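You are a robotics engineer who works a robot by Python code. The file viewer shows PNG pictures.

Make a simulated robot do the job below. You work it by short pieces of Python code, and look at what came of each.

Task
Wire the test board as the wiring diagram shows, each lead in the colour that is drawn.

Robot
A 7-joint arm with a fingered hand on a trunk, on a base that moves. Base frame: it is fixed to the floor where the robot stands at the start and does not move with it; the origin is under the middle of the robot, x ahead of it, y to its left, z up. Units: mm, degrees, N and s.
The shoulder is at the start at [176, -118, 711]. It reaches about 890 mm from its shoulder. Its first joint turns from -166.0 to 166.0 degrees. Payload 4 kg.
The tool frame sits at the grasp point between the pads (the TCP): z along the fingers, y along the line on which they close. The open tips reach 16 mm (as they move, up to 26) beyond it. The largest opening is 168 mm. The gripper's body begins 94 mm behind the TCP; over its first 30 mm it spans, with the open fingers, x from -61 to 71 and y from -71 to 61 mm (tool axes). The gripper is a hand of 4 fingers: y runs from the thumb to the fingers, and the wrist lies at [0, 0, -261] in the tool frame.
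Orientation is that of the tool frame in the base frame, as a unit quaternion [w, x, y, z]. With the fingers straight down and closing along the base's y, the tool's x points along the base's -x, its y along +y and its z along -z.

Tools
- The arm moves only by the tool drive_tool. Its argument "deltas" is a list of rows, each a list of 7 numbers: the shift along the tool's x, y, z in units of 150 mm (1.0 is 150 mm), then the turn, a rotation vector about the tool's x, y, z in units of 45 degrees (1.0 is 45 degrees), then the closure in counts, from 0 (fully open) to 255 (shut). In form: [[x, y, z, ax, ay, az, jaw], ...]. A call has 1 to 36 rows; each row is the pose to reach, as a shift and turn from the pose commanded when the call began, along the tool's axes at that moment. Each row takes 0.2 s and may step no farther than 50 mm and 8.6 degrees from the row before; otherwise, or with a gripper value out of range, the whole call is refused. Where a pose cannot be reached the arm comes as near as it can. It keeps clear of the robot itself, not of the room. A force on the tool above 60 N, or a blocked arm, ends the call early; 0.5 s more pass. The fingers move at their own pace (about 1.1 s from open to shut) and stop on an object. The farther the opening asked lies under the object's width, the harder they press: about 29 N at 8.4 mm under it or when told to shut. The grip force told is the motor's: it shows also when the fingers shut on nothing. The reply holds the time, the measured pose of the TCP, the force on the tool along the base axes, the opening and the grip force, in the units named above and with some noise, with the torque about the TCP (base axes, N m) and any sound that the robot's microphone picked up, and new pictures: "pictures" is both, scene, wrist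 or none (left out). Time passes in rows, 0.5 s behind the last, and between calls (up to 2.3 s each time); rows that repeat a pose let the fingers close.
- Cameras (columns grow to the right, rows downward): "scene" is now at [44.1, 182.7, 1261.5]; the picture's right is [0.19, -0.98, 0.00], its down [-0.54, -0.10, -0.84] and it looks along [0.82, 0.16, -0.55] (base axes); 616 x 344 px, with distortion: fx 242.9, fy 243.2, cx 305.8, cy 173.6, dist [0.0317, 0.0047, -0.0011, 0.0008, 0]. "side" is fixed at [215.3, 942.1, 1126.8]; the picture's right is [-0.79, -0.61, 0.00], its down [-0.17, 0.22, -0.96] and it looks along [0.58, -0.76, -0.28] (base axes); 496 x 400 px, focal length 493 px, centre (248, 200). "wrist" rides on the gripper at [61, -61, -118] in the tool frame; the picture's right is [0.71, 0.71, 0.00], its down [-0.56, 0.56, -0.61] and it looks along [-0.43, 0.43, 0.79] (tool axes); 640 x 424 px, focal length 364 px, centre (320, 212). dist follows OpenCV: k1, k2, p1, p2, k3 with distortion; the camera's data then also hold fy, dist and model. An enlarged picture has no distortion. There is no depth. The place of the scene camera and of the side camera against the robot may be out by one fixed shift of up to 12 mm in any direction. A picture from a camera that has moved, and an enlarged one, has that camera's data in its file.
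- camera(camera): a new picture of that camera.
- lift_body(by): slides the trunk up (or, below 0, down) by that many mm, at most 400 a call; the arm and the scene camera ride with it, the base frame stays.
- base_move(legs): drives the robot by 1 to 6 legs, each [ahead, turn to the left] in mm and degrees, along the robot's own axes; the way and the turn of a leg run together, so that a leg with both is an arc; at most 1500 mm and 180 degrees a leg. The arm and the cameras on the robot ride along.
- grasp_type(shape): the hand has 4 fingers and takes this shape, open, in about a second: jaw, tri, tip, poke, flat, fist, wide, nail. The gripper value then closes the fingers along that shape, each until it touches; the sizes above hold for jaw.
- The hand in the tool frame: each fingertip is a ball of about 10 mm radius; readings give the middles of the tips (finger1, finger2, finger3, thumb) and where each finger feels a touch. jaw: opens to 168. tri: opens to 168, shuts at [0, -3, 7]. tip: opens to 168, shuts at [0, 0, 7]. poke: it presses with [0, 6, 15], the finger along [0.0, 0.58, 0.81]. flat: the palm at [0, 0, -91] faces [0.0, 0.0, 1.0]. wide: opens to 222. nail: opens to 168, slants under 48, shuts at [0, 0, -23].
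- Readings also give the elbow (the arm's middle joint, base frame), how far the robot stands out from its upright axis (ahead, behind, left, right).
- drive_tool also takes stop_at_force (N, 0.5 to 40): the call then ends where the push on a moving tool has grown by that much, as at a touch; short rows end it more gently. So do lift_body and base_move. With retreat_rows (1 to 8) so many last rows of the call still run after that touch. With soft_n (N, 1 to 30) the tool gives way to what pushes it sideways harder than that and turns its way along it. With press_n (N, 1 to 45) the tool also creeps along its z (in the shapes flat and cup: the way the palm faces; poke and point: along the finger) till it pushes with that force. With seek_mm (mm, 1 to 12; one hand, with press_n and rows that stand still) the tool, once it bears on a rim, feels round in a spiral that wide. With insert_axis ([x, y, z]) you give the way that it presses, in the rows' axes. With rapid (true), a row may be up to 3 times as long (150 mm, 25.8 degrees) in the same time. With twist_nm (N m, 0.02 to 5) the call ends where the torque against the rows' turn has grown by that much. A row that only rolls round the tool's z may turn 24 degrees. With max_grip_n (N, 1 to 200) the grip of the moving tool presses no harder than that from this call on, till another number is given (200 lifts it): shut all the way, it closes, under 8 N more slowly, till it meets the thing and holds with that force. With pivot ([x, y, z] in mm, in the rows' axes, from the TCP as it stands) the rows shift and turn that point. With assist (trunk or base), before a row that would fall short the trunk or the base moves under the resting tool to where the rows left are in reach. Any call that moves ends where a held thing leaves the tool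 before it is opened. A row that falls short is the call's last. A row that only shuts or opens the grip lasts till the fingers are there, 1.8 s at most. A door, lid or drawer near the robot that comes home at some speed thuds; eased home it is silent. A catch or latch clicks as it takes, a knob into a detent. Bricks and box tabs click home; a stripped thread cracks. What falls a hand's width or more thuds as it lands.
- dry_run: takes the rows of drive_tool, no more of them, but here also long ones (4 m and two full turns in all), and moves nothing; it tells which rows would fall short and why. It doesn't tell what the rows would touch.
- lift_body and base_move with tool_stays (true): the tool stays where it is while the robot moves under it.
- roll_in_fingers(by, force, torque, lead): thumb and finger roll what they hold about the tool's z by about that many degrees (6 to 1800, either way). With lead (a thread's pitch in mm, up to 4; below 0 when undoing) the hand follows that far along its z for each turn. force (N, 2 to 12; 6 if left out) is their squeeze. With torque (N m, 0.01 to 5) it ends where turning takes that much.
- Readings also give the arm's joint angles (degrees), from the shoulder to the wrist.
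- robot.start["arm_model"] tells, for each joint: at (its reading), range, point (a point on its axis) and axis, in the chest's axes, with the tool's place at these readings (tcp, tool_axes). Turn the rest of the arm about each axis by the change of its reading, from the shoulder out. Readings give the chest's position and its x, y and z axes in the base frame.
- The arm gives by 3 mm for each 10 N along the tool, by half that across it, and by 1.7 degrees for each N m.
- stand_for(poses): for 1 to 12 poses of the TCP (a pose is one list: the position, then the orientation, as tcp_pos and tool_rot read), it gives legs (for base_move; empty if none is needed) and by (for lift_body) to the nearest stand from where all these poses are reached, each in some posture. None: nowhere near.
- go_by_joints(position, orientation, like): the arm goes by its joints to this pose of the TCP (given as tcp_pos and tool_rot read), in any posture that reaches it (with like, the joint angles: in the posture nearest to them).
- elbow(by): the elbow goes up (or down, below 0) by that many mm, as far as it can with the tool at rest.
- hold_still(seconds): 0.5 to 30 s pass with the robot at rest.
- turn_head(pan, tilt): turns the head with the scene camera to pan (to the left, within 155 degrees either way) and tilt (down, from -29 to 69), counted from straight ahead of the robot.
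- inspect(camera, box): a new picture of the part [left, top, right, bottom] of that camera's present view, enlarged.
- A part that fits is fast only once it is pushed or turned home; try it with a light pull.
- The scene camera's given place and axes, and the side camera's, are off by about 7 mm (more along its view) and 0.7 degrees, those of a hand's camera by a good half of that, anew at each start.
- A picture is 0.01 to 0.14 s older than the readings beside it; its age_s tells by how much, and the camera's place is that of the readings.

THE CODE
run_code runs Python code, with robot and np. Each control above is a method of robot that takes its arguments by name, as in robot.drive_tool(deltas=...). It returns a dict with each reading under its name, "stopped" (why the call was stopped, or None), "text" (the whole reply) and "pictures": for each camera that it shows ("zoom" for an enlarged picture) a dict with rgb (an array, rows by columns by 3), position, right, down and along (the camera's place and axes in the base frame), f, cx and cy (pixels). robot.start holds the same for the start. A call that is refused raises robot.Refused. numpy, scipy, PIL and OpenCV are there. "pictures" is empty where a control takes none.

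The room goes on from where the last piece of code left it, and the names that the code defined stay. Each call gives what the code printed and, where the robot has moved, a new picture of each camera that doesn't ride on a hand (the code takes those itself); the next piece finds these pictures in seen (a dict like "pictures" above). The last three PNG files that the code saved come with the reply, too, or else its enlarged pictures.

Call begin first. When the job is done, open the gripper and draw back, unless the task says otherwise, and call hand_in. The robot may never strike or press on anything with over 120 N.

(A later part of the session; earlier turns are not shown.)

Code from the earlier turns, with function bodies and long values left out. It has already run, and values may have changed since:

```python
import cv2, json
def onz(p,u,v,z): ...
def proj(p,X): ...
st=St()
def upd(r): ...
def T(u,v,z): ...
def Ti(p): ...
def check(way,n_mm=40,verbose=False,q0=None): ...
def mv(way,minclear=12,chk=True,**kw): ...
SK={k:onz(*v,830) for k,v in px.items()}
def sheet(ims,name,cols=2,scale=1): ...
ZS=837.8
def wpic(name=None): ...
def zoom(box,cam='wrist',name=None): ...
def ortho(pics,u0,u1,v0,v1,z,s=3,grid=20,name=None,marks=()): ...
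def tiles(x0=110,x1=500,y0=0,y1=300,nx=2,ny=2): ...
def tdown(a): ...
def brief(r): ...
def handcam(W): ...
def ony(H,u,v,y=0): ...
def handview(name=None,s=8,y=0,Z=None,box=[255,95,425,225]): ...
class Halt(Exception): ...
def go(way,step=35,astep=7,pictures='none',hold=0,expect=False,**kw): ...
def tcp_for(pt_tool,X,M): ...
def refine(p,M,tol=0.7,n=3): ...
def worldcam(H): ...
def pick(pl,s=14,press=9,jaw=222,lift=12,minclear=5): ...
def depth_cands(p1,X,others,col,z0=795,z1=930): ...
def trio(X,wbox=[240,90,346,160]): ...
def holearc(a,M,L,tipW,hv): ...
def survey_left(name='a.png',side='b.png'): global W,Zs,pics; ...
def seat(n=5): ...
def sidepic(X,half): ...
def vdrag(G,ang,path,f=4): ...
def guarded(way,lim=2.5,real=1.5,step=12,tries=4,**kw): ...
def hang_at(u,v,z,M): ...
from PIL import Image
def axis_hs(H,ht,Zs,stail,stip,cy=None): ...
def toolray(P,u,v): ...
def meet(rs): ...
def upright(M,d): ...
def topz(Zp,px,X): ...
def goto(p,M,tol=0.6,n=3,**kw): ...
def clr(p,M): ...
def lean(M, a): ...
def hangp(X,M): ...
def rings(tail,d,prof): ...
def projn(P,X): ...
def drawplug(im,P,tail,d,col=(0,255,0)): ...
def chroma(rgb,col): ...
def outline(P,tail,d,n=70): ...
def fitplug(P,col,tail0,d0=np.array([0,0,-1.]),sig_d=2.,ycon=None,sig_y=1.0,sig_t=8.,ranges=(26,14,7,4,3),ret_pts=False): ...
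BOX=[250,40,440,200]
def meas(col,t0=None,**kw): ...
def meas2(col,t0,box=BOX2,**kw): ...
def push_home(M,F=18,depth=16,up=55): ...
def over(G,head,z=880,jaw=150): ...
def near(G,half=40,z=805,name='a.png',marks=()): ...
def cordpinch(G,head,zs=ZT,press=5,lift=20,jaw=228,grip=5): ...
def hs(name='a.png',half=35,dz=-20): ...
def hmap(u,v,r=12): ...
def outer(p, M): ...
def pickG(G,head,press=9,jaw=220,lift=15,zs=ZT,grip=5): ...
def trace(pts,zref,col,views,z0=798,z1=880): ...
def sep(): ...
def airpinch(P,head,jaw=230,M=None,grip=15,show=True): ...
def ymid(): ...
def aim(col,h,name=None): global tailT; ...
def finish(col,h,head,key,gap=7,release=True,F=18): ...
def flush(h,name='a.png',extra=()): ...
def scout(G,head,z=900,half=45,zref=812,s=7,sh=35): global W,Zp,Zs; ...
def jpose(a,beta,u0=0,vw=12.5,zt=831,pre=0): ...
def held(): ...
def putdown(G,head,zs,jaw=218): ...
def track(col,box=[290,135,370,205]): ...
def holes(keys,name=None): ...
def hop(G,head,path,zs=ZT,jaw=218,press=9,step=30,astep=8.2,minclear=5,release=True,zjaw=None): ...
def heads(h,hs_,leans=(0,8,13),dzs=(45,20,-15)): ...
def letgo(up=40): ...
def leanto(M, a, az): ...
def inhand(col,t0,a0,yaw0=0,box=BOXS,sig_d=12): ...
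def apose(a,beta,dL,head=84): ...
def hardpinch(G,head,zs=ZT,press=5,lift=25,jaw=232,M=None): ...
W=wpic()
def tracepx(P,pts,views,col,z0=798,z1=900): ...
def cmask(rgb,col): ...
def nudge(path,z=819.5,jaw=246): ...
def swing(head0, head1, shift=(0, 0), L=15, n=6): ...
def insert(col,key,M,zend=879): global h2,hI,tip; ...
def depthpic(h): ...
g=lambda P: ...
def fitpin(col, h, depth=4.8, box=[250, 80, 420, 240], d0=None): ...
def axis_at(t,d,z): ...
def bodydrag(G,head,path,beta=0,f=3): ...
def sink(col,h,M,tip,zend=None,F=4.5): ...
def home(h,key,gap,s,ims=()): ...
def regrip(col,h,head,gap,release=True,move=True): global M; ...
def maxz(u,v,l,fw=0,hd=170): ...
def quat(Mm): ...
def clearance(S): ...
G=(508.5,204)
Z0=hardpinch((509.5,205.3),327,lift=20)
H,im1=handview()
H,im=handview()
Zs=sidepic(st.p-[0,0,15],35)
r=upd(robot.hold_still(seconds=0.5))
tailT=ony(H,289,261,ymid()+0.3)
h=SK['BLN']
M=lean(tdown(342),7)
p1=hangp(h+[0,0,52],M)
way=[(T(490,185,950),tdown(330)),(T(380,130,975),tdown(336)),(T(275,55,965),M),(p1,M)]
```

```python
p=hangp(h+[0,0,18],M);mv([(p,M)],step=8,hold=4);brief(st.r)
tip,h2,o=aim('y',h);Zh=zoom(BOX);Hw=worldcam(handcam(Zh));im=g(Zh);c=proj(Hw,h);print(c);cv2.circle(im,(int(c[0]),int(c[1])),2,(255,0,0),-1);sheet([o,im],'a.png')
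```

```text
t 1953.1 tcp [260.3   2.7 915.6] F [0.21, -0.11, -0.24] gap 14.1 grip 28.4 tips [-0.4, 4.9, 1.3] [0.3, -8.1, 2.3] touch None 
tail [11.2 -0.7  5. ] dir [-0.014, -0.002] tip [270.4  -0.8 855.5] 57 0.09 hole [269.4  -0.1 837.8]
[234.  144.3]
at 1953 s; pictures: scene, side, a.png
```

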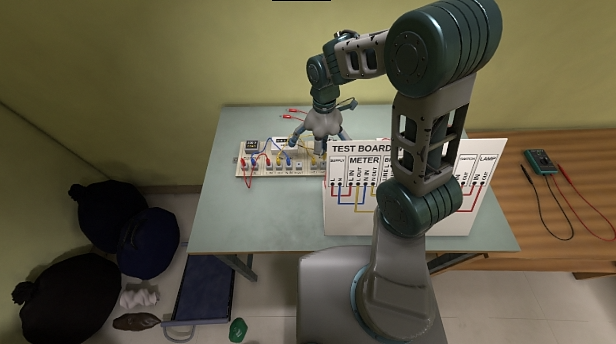

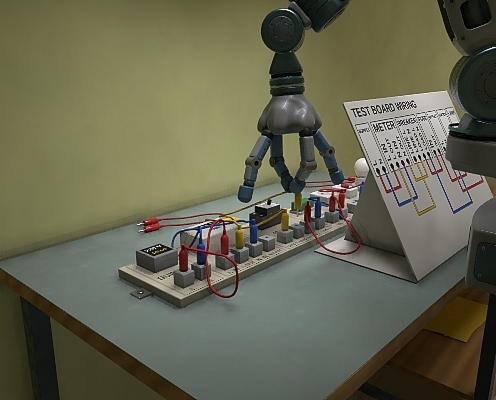

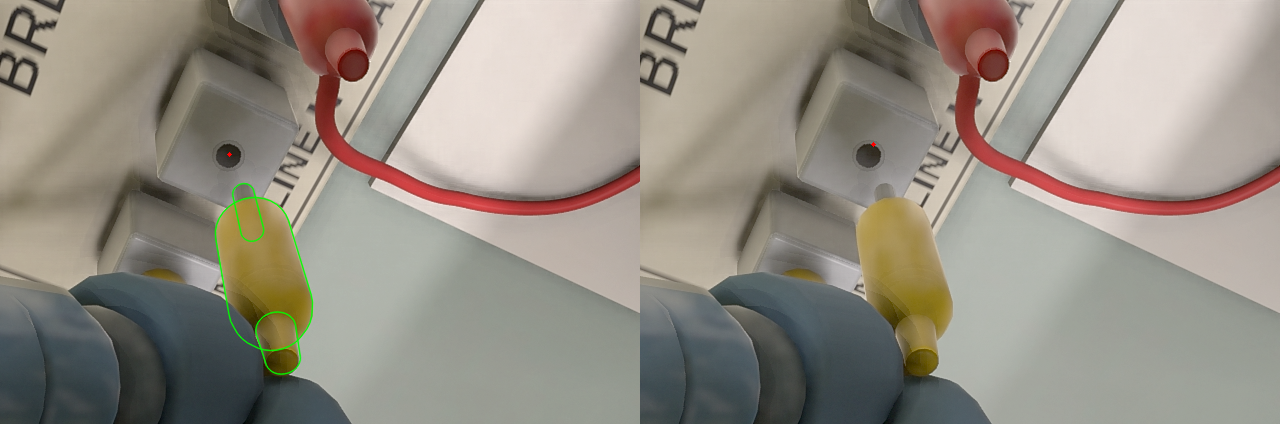

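```python
hI=h2;ims=sink('y',hI,M,tip);sheet(ims+[depthpic(hI)],'a.png')
```

```text
tail [11.2 -0.7  5. ] dir [-0.009, -0.0] tip [269.8  -1.6 842.4] 57 0.07 hole [271.8  -0.8 837.8]
t 1962.2 tcp [257.5   3.5 892.4] F [0.8, 0.1, -0.1] gap 13.2 grip 13.2 tips [-0.4, 4.9, 1.3] [0.3, -8.1, 2.3] touch None 
t 1964.2 tcp [258.9   4.5 884.7] F [0.2, 0.3, 1.0] gap 0.0 grip 12.0 tips [-0.6, 7.9, 9.1] [0.2, -6.4, 8.1] touch None 
HALT stopped in row 7: the held thing left the tool; the commanded pose is now the measured one
at 1964 s; pictures: scene, side, a.png
```

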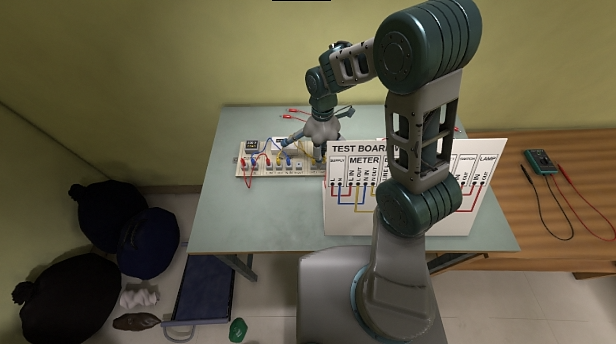

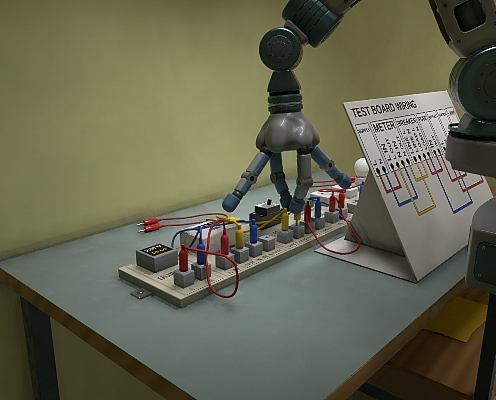

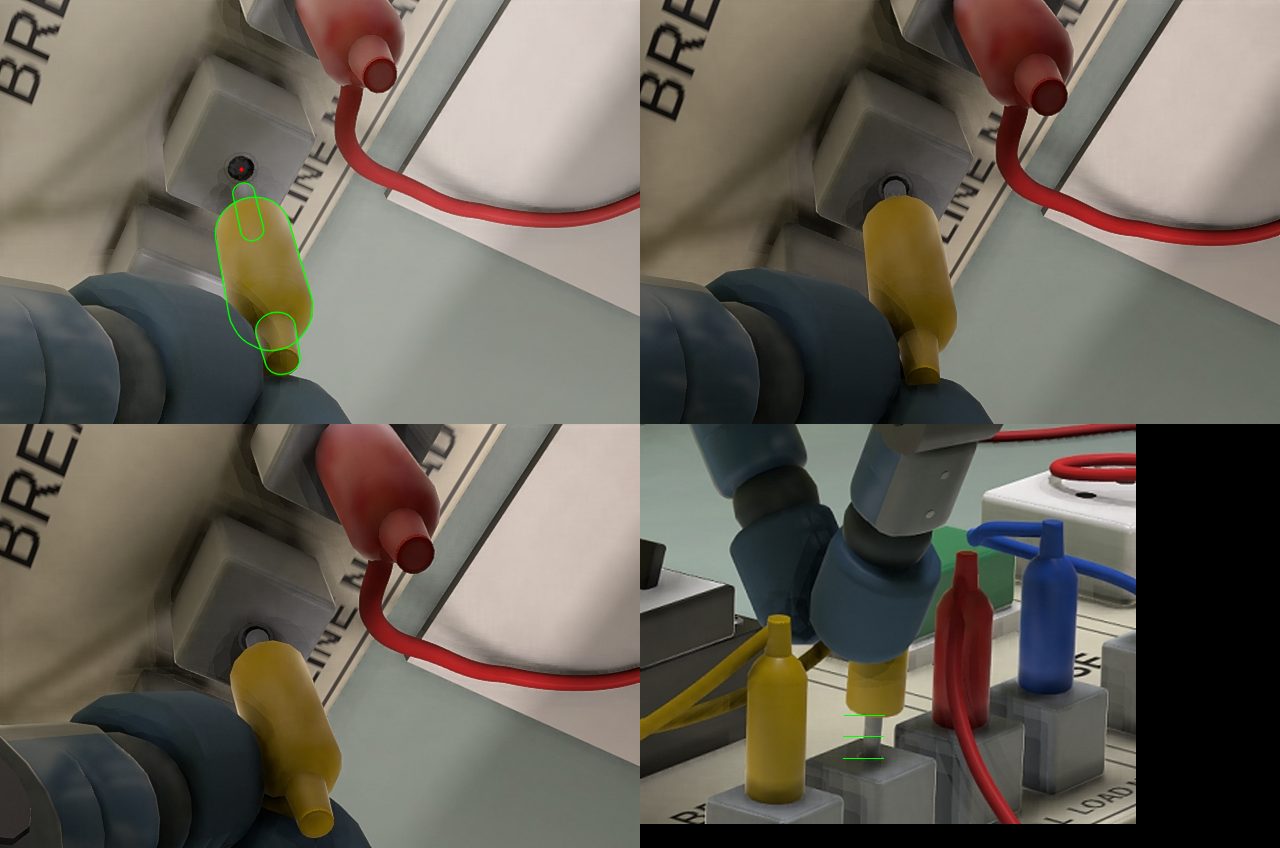

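```python
print(Ti(onz(worldcam(handcam(ims[2])),257,213,ZS)),Ti(onz(worldcam(handcam(ims[1])),254,189,ZS)))
hI=(onz(worldcam(handcam(ims[2])),257,213,ZS)+onz(worldcam(handcam(ims[1])),254,189,ZS)+T(270.6,-0.4,ZS))/3
ims,s=regrip('y',hI,343,10.5);sheet(ims+[depthpic(hI)],'a.png')
```

```text
[271.6   1.2 837.8] [275.4   3.7 837.8]
outer [[52, 42, 33], [51, 42, 33]]
tail [269.8  -5.3 887. ] lean [-1.9 -6. ] at block [271.5  -0.1 837.8] 64 0.15
  err [-0.7  4.1]
tail [271.4  -2.9 887.4] lean [-0.5 -4.9] at block [271.9   1.3 837.8] 64 0.14
  err [ 0.1 -1.3]
t 1970.6 tcp [271.8  -1.7 873.2] F [0.79, 0.03, 0.2] gap 7.8 grip 5.5 tips [0.1, 15.8, 7.1] [0.5, -13.2, 6.9] touch [None, [-0.5, 7.1, 6.0], None, [1.1, -5.7, 7.3]] 
contact [-0.   0.8  6.7] tips [0.3 1.3 7. ] rel [-0.3 -0.5 -0.3] grip 4.6 F [1.09, -0.44, -0.19]
at 1971 s; pictures: scene, side, a.png
```

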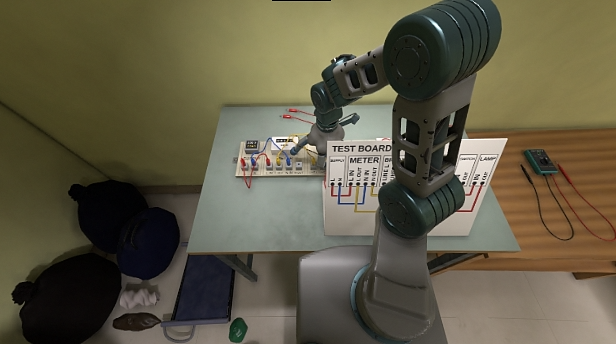

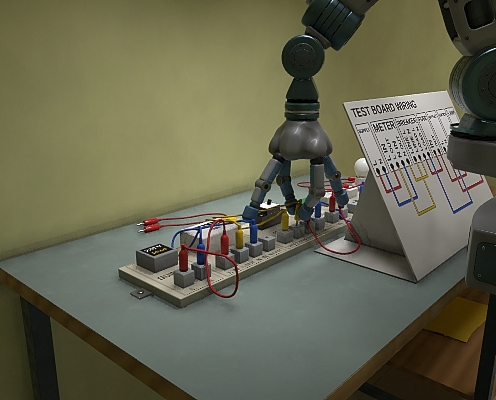

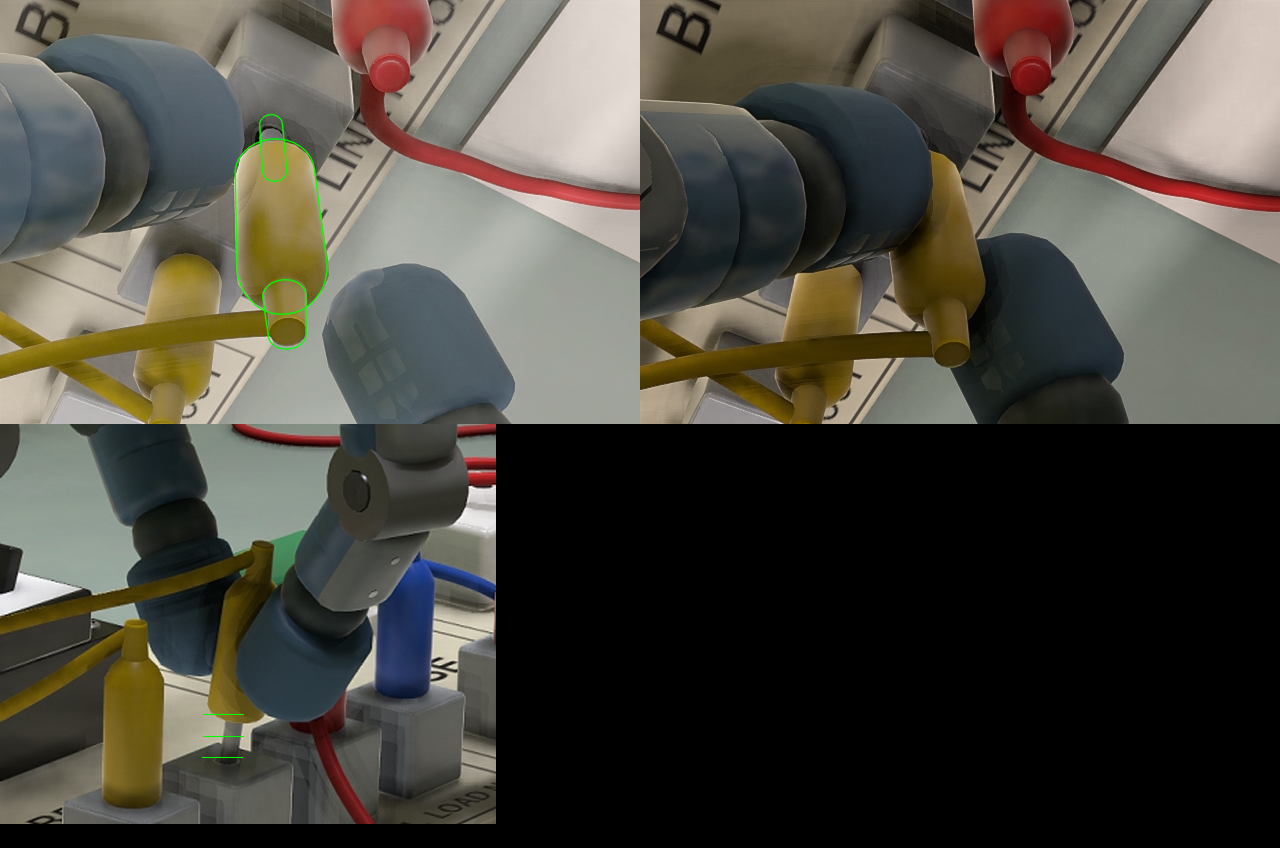

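```python
hI=T(270.4,0.8,ZS);c=st.p+st.R@s[0];e=hI-c;e[2]=0;goto(st.p+e,M,step=1,tol=0.7,n=2);brief(st.r);Z1=depthpic(hI)
home(hI,'BLN',10.5,s,[]);flush(hI,extra=[Z1])
```

```text
t 1973.8 tcp [269.7   1.3 873.1] F [-1.1, 0.1, 0.7] gap 7.9 grip 3.0 tips [0.1, 15.8, 7.1] [0.4, -11.7, 6.6] touch [None, [-1.1, 8.1, 5.9], None, [1.0, -5.6, 7.1]] 
offset [1.  0.2 0. ]
contact [-0.4  1.   6.4] tips [0.1 1.  6.3] rel [-0.5 -0.   0.1] grip 11.6 F [-0.72, 0.16, -0.2]
t 1981.7 tcp [271.8   1.3 859.3] F [-1.3, 0.0, 4.7] gap 10.2 grip 26.0 tips [-0.1, 13.8, 5.5] [0.4, -10.1, 4.9] touch [None, [0.2, 8.2, 5.7], None, [0.0, -4.3, 4.8]] 
went 13.6 stopped
clearance now (19, 'palm-card')
at 1985 s; pictures: scene, side, a.png
```

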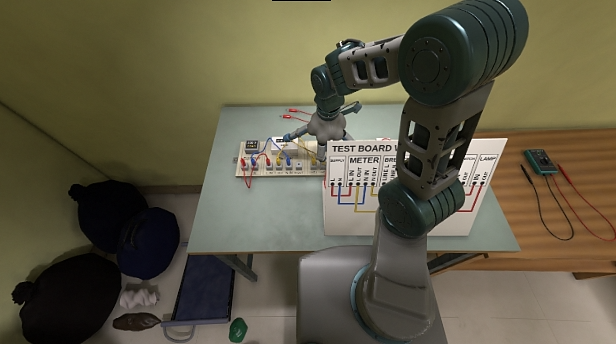

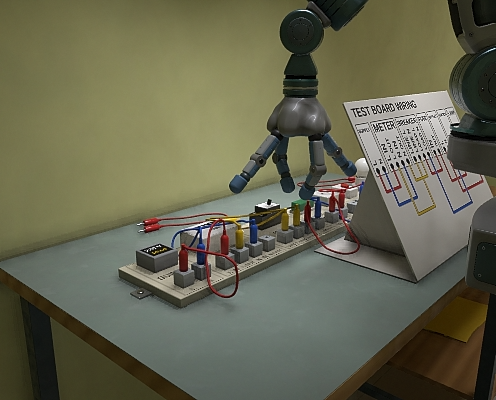

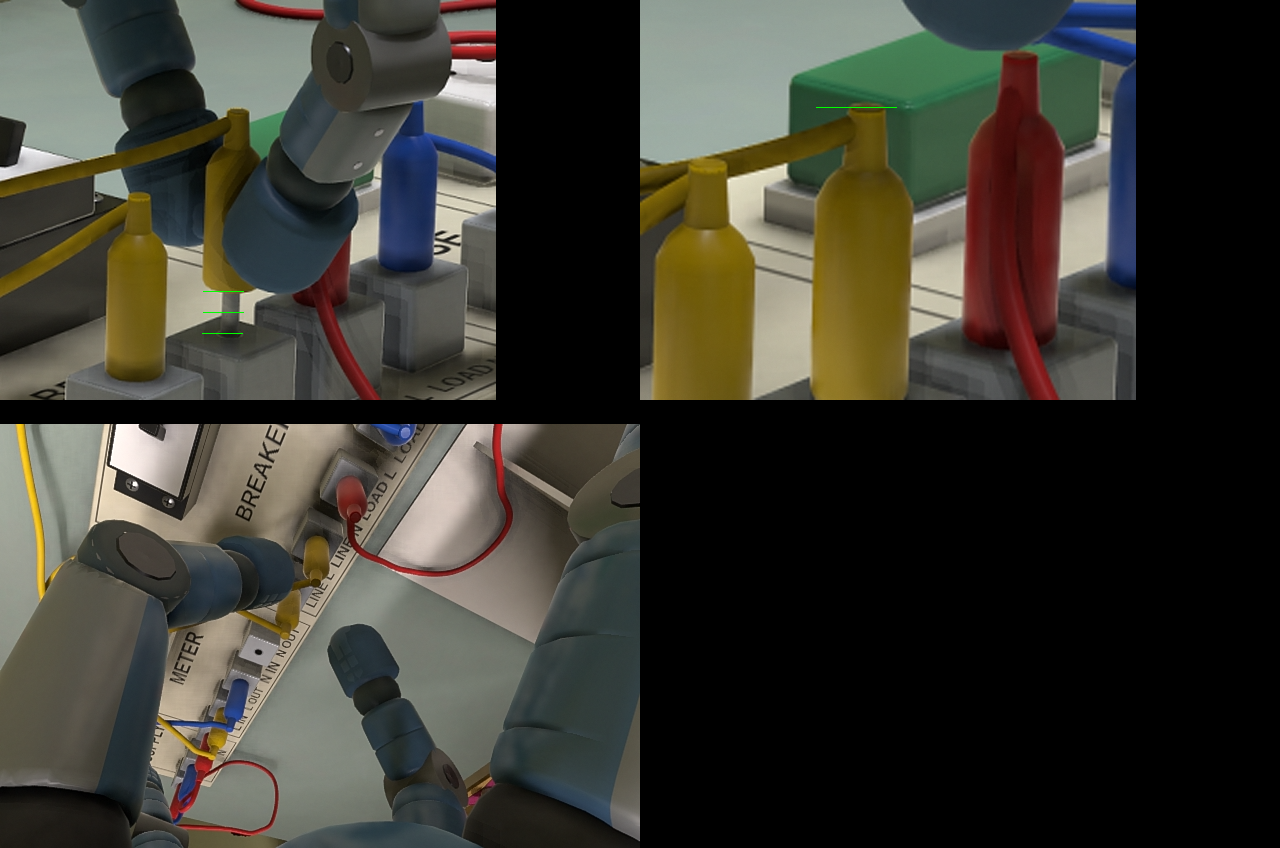

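```python
way=[(T(270,40,970),tdown(343),150),(T(270,140,1000),tdown(300)),(T(240,160,990),tdown(180))]
print(check(way));mv(way,hold=2);print(st.r['joint angles'])
P=tiles(200,520,0,300,2,2)
ortho(P,150,430,60,280,806.3,s=4.2,name='a.png');sheet([P[0],sidepic(T(260,130,830),70)],'b.png')
```

```text
{'clear': (32, 'pinch-card'), 'err': np.float64(0.0), 'lim': 27, 'q': [-10.0, -6.0, 26.0, 84.0, 0.0, 70.0, 16.0]}
[-10.5, -5.6, 25.6, 85.0, 0.2, 69.3, 15.9]
at 1991 s; pictures: scene, side, a.png, b.png
```

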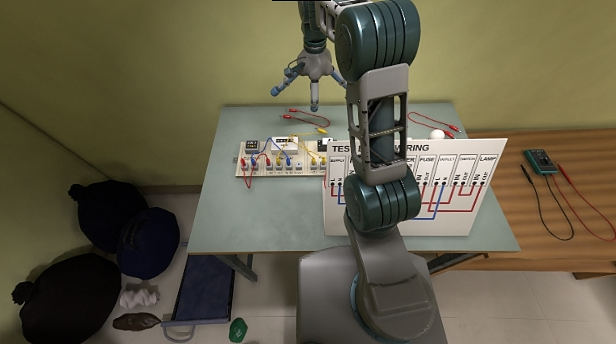

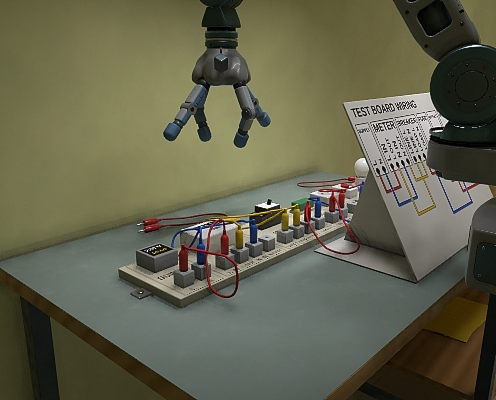

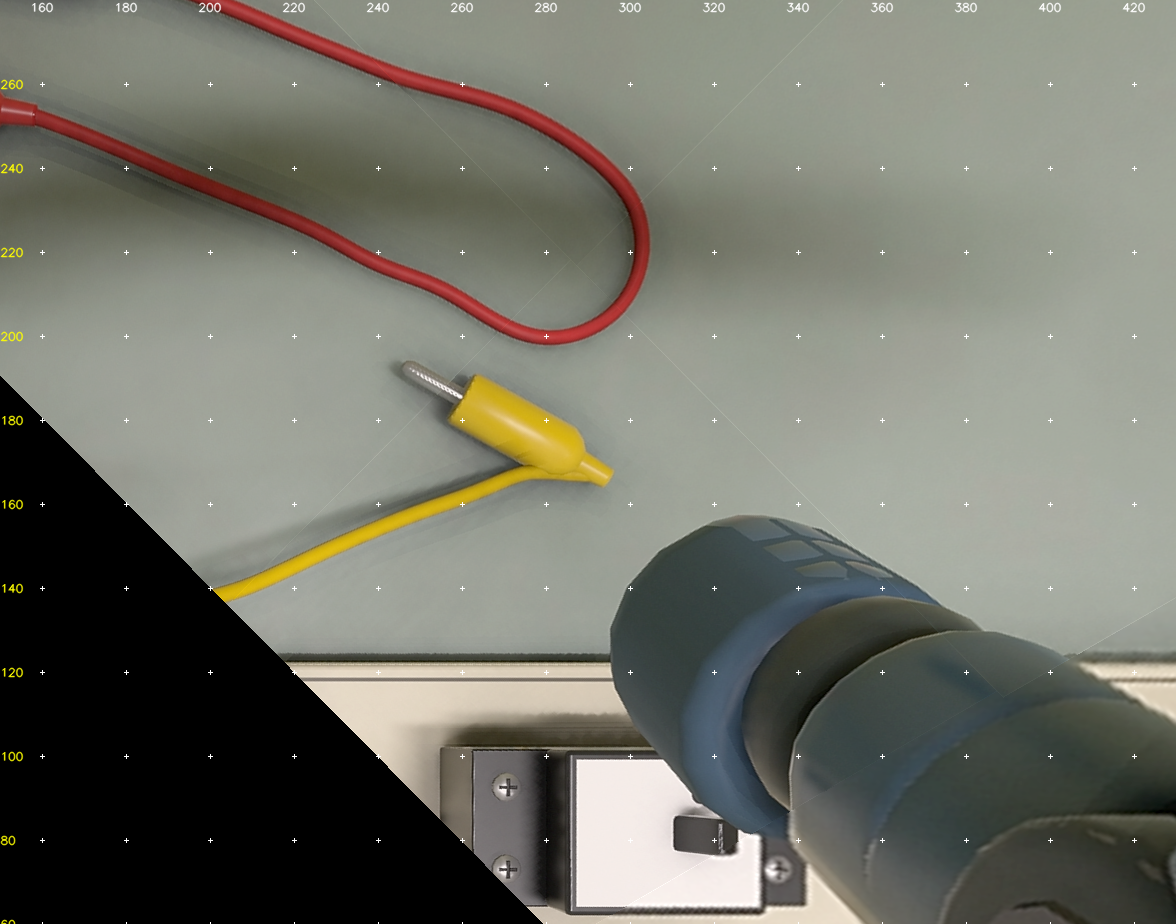

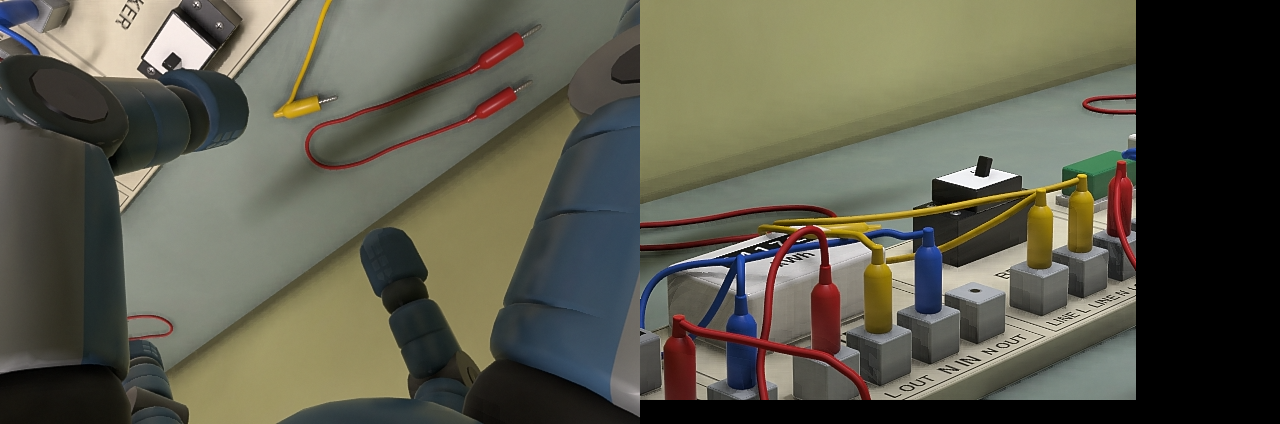

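```python
mv([(T(274,178,930),tdown(152),246)],hold=1)
bodydrag((273.5,179),152,[(300,172,152),(335,178,150),(352,203,138)],beta=0)
M=tdown(195);mv([(T(345,190,900),M,205)],hold=2)
scout((345,195),195,half=60,zref=806.3,s=6,sh=35);Image.fromarray(W['rgb']).save('b.png')
```

```text
27 15 | 27 15 | 27 15 | 27 15 | t 1997.1 tcp [271.5 180.4 822.7] F [-0.4, -0.9, 0.3] gap 6.1 grip 0.1 tips [-0.2, 13.1, 6.3] [0.0, -11.5, 5.7] touch [None, None, None, [-0.2, -5.6, 13.6]] 
t 2001.8 tcp [353.2 202.5 819.8] F [-0.9, 2.0, 2.1] gap 5.7 grip 0.1 tips [0.2, 12.1, 6.3] [-0.4, -13.1, 7.7] touch [None, [-0.2, 6.8, 11.4], None, [-0.3, -6.3, 11.1]]
at 2005 s; pictures: scene, side, a.png, b.png
```

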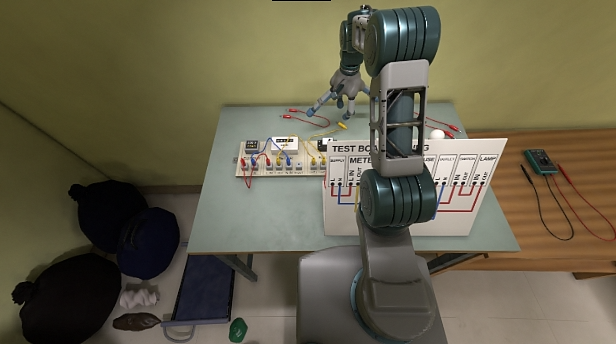

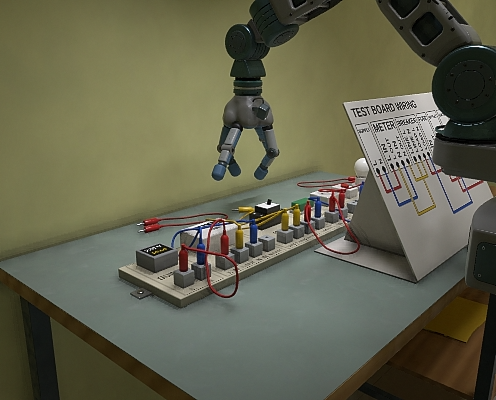

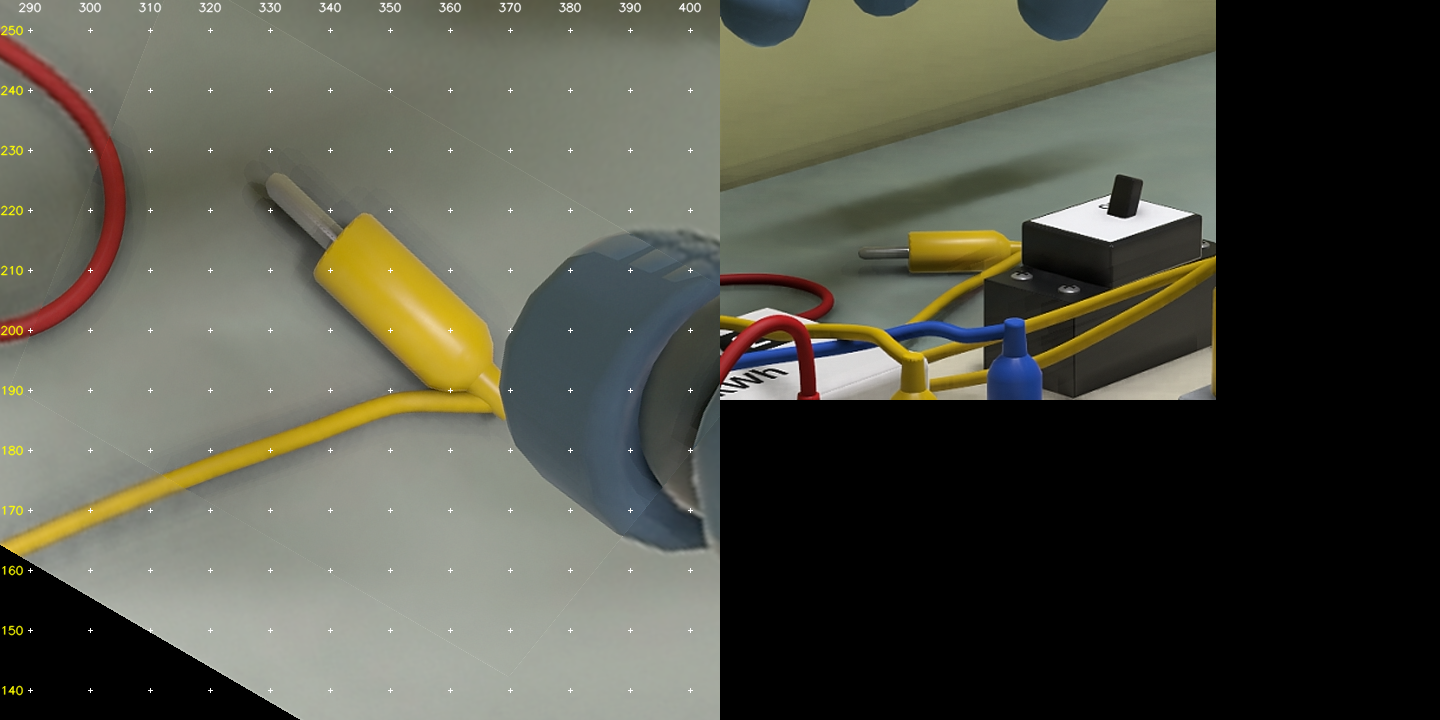

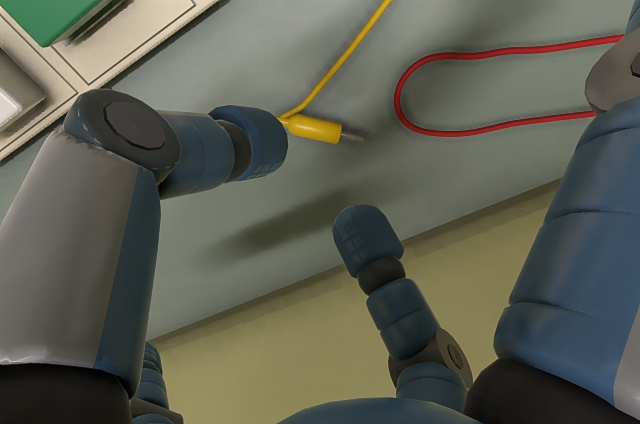

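```python
path=[(322,205,218),(335,222,200),(353,233,180),(374,236,162),(388,232,150)]
print([min(outer(T(u,v,819.5),tdown(a))[k][0] for k in (0,1)) for u,v,a in path],check([(T(u,v,819.5),tdown(a)) for u,v,a in path]))
nudge(path)
M=tdown(190);mv([(T(352,185,885),M,205)],hold=2)
scout((362,200),190,half=50,zref=806.3,s=7,sh=35);Image.fromarray(W['rgb']).save('b.png')
```

```text
[16, 22, 22, 22, 22] {'clear': (26, 'pinch-wall'), 'err': np.float64(0.0), 'lim': 60, 'q': [-3.0, 4.0, 53.0, 74.0, -0.0, 53.0, 29.0]}
outer [[16, 13, 4], [22, 13, 4]]
t 2016.2 tcp [386.8 231.4 820.9] F [0.0, -0.3, 0.0] gap 6.5 grip 0.0 tips [-0.2, 11.9, 6.3] [-0.3, -12.1, 6.1] touch None 
None
at 2019 s; pictures: scene, side, a.png, b.png
```

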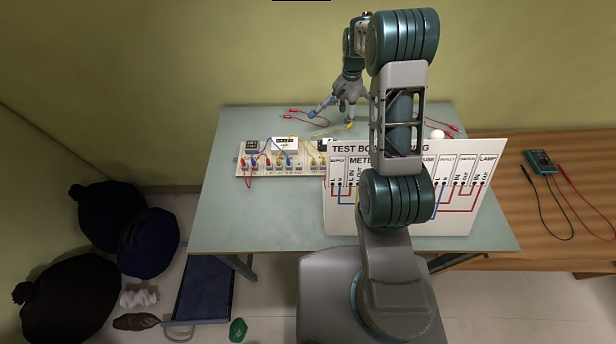

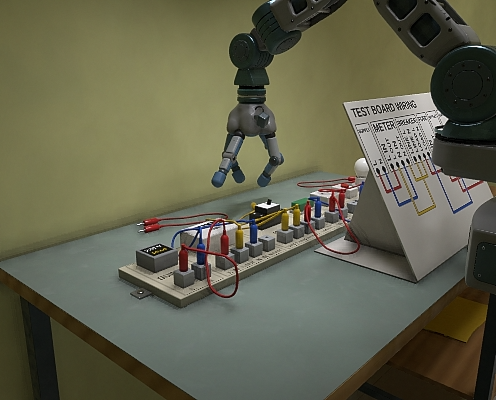

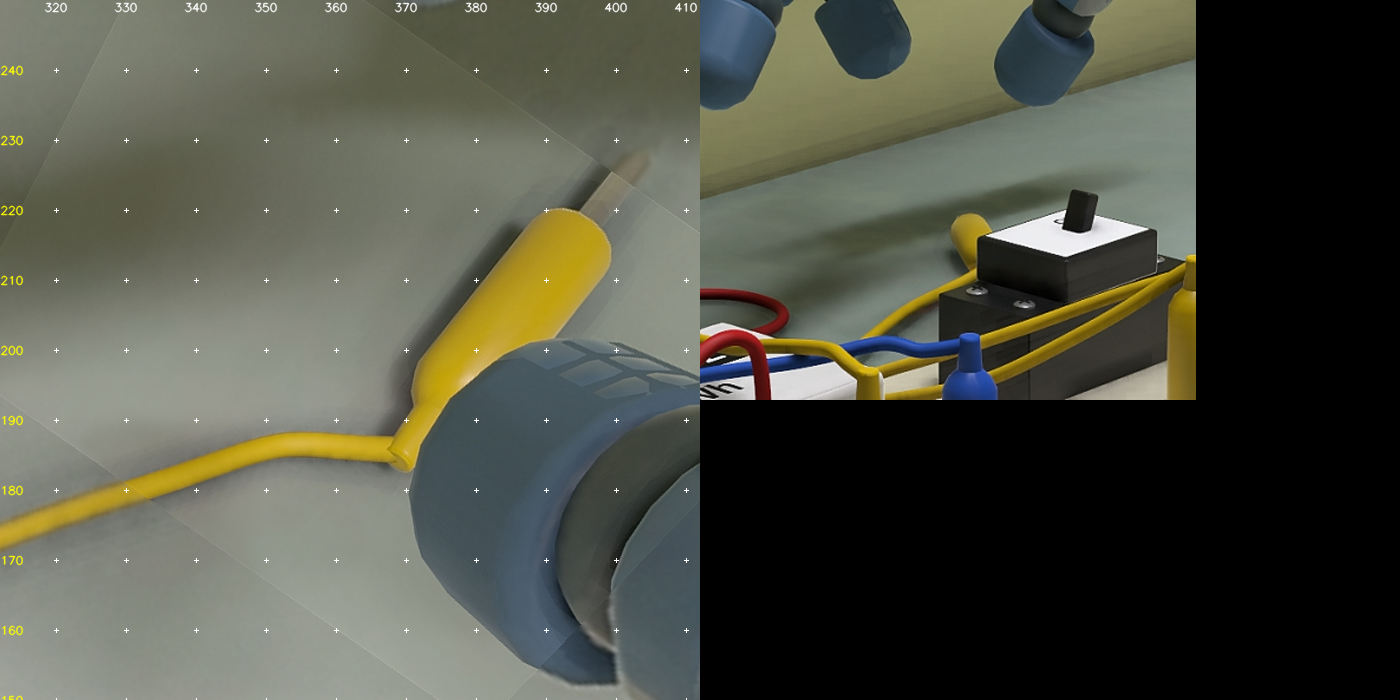

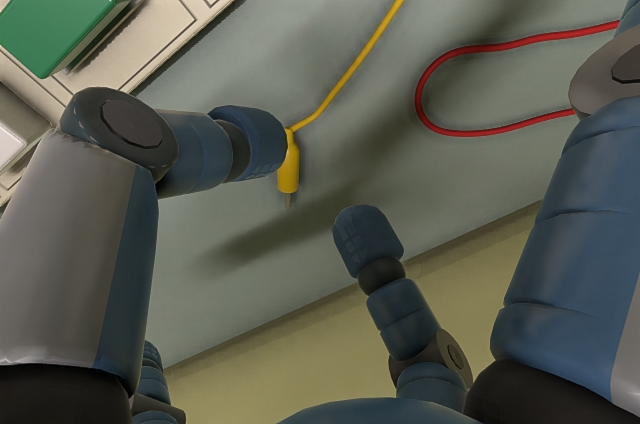

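```python
G=(358.5,186.4);M=tdown(351)
way=[(T(350,160,960),tdown(200),222),(T(350,160,960),tdown(335)),(T(*G,920),M),(T(*G,868),M)]
print(check(way+[(T(*G,812),M)]));mv(way,hold=2);refine(T(*G,868),M,1,2);print(st.r['joint angles'])
scout((365,190),330,half=35,zref=806,s=10,sh=25)
```

```text
{'clear': (38, 'outer-wall'), 'err': np.float64(0.0), 'lim': 11, 'q': [17.0, -28.0, 48.0, 86.0, 0.0, 46.0, -161.0]}
[17.6, -27.7, 41.0, 85.9, -0.2, 53.1, -161.0]
at 2027 s; pictures: scene, side, a.png
```

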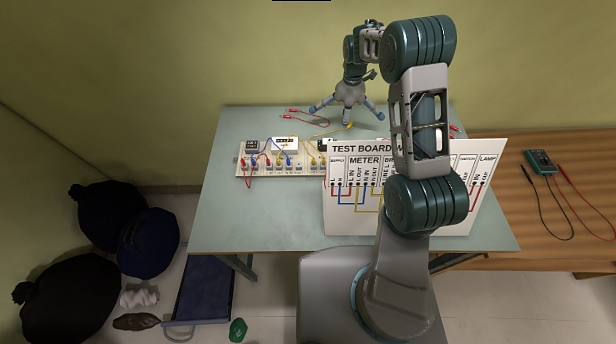

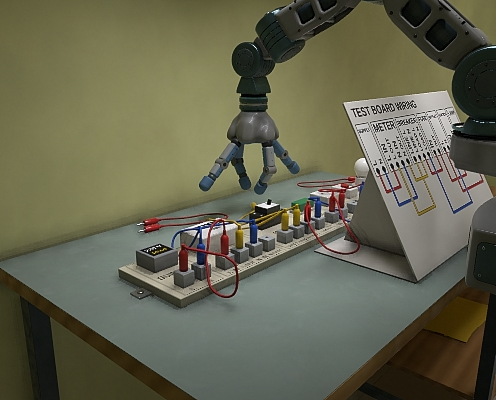

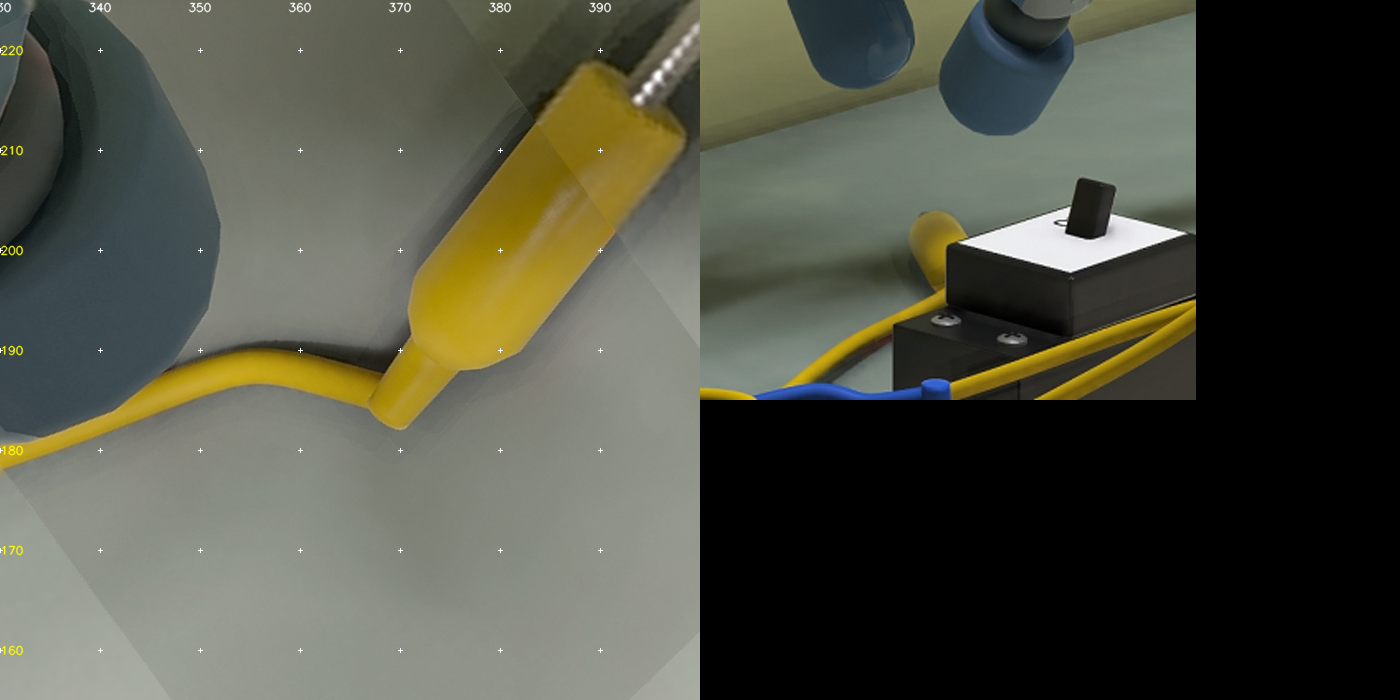

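```python
try:
    Z0=hardpinch((360.0,187.1),351,lift=20)
    H,im1=handview();sheet([Z0,im1,sidepic(st.p-[0,0,5],25)],'a.png')
except Halt as ex: print(ex);sheet([handview()[1]],'a.png')
```

```text
outer [[20, 11, 2], [20, 11, 2]]
t 2032.3 tcp [360.3 188.7 817.8] F [-0.4, 0.5, 1.3] gap 16.0 grip 0.1 tips [0.5, 17.1, 6.6] [0.5, -16.9, 7.6] touch [None, [5.0, 18.3, 17.9], None, [3.7, -16.7, 17.4]] 
t 2034.7 tcp [359.5 186.2 816.2] F [0.25, 0.06, 1.71] gap 8.4 grip 15.5 tips [0.0, 5.1, 2.7] [-0.1, -8.6, 3.3] touch None 
t 2035.9 tcp [359.5 186.7 813.2] F [-0.27, -0.31, 5.89] gap 7.9 grip 29.2 tips [0.0, 5.1, 2.7] [-0.4, -7.1, 2.8] touch [[98.7, 0.2, 13.1], None, None, None] 
t 2036.9 tcp [358.2 187.1 819.6] F [0.9, -0.2, -0.6] gap 0.1 grip 5.9 tips [-0.3, 8.3, 6.9] [-0.1, -10.0, 6.4] touch None 
stopped in row 3: the held thing left the tool; the commanded pose is now the measured one
at 2037 s; pictures: scene, side, a.png
```

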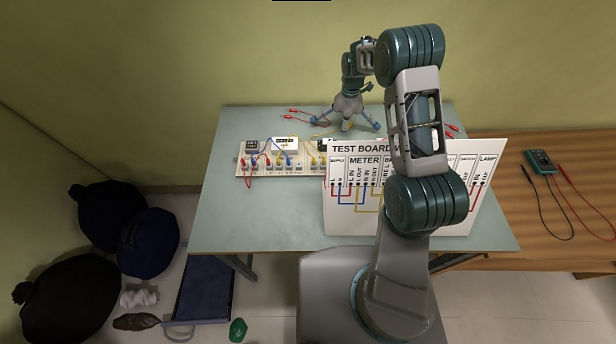

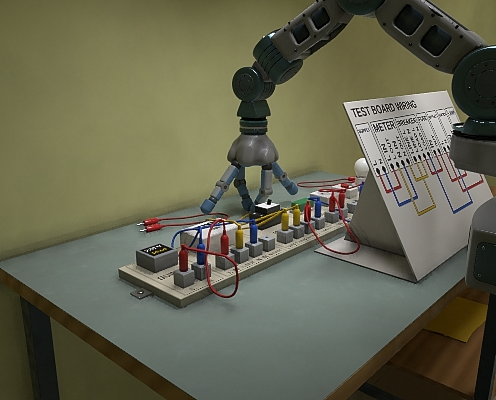

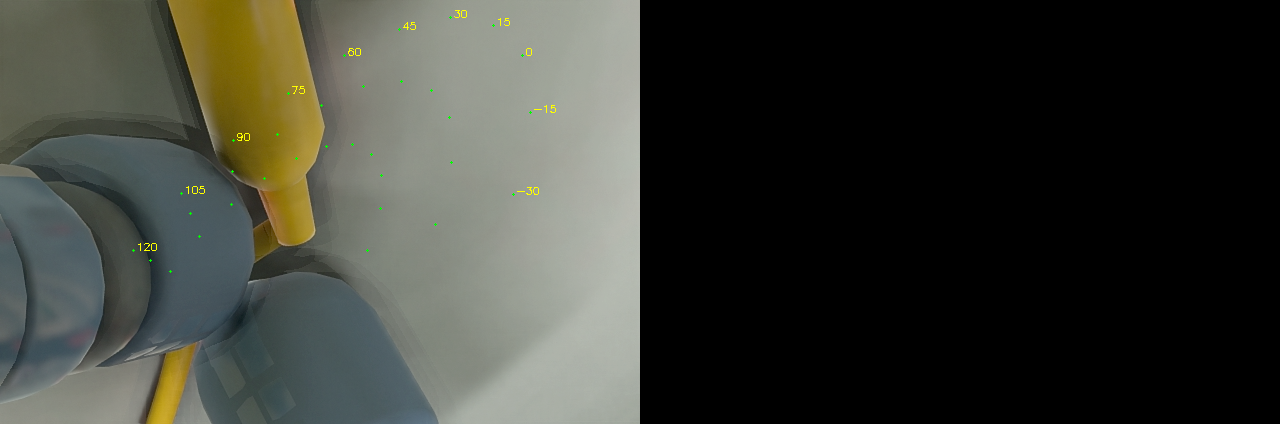

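```python
letgo(60)
way=[(T(360,165,950),tdown(335),246),(T(370,160,950),tdown(215)),(T(385,203,890),tdown(215))];mv(way,hold=2)
scout((380,200),215,half=40,zref=806.3,s=8,sh=25)
```

```text
at 2045 s; pictures: scene, side, a.png
```

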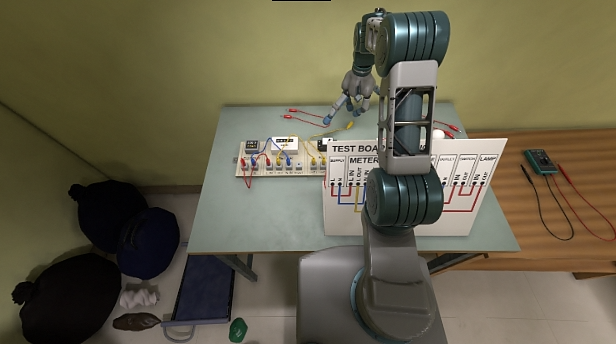

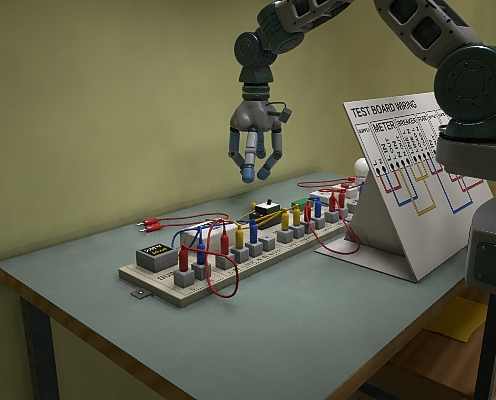

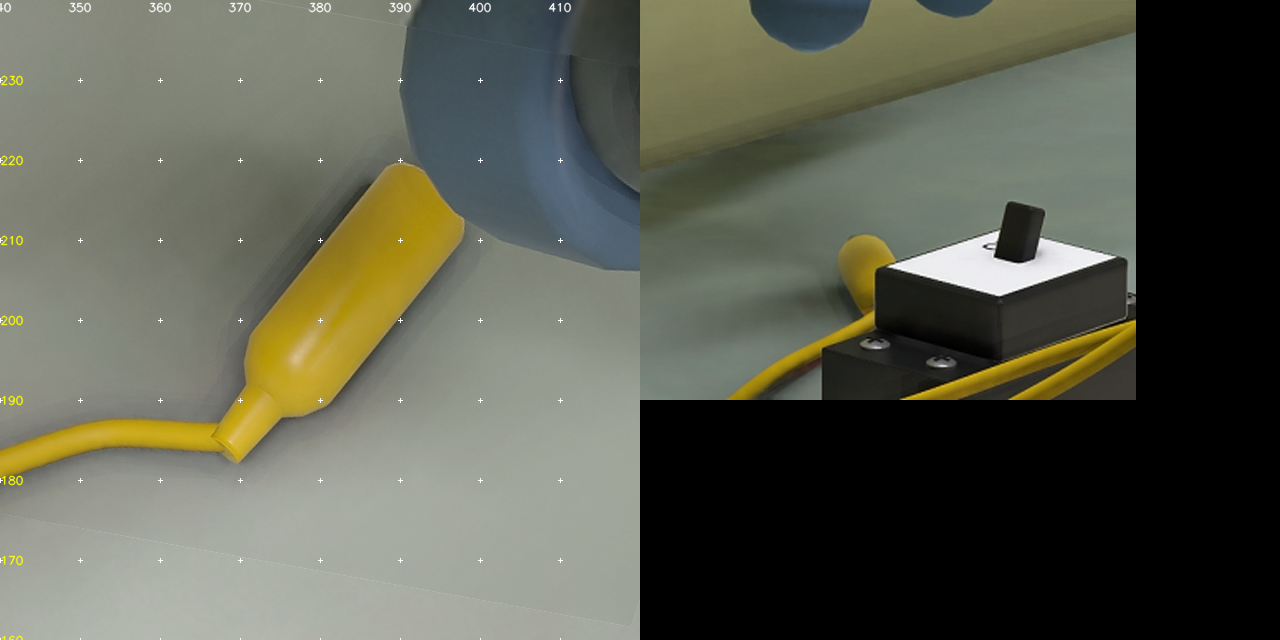

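```python
M=tdown(217);P_=lambda u,v,z:tcp_for([0,0,7],T(u,v,z),M);G=(381,200)
print(outer(P_(*G,816),M))
mv([(P_(*G,836),M,246)],hold=1,minclear=5);refine(P_(*G,836),M,1,2)
r=go([(P_(*G,812),M)],step=3,stop_at_force=2,expect=True);brief(r);z=st.p[2]-7
ims=[]
for u,v in ((418,208),(432,212)):
    r=go([(P_(u,v,z),M)],step=4,hold=2,press_n=3);brief(r);z=st.p[2]-7;ims+=[wpic(),sidepic(T(300,110,840),50)]
sheet(ims,'a.png')
```

```text
[[16, 16, 7], [25, 16, 7]]
t 2049.2 tcp [382.  199.8 821.5] F [-0.1, -0.2, 1.2] gap 6.2 grip 0.1 tips [0.0, 11.6, 6.5] [-0.4, -12.2, 7.2] touch [None, None, None, [0.4, -6.8, 12.7]] 
t 2051.8 tcp [416.7 209.2 820.3] F [-0.24, 1.52, 2.62] gap 5.7 grip 0.0 tips [0.9, 12.6, 7.5] [-0.4, -12.2, 7.2] touch [None, [-0.2, 6.7, 12.4], None, [0.8, -6.3, 11.3]] 
t 2053.2 tcp [432.7 211.8 820.2] F [-0.18, 1.39, 2.65] gap 5.3 grip 0.0 tips [0.0, 12.5, 7.1] [-0.4, -12.2, 7.2] touch [None, [-0.3, 6.6, 11.2], None, [-0.1, -5.5, 12.0]]
at 2053 s; pictures: scene, side, a.png
```

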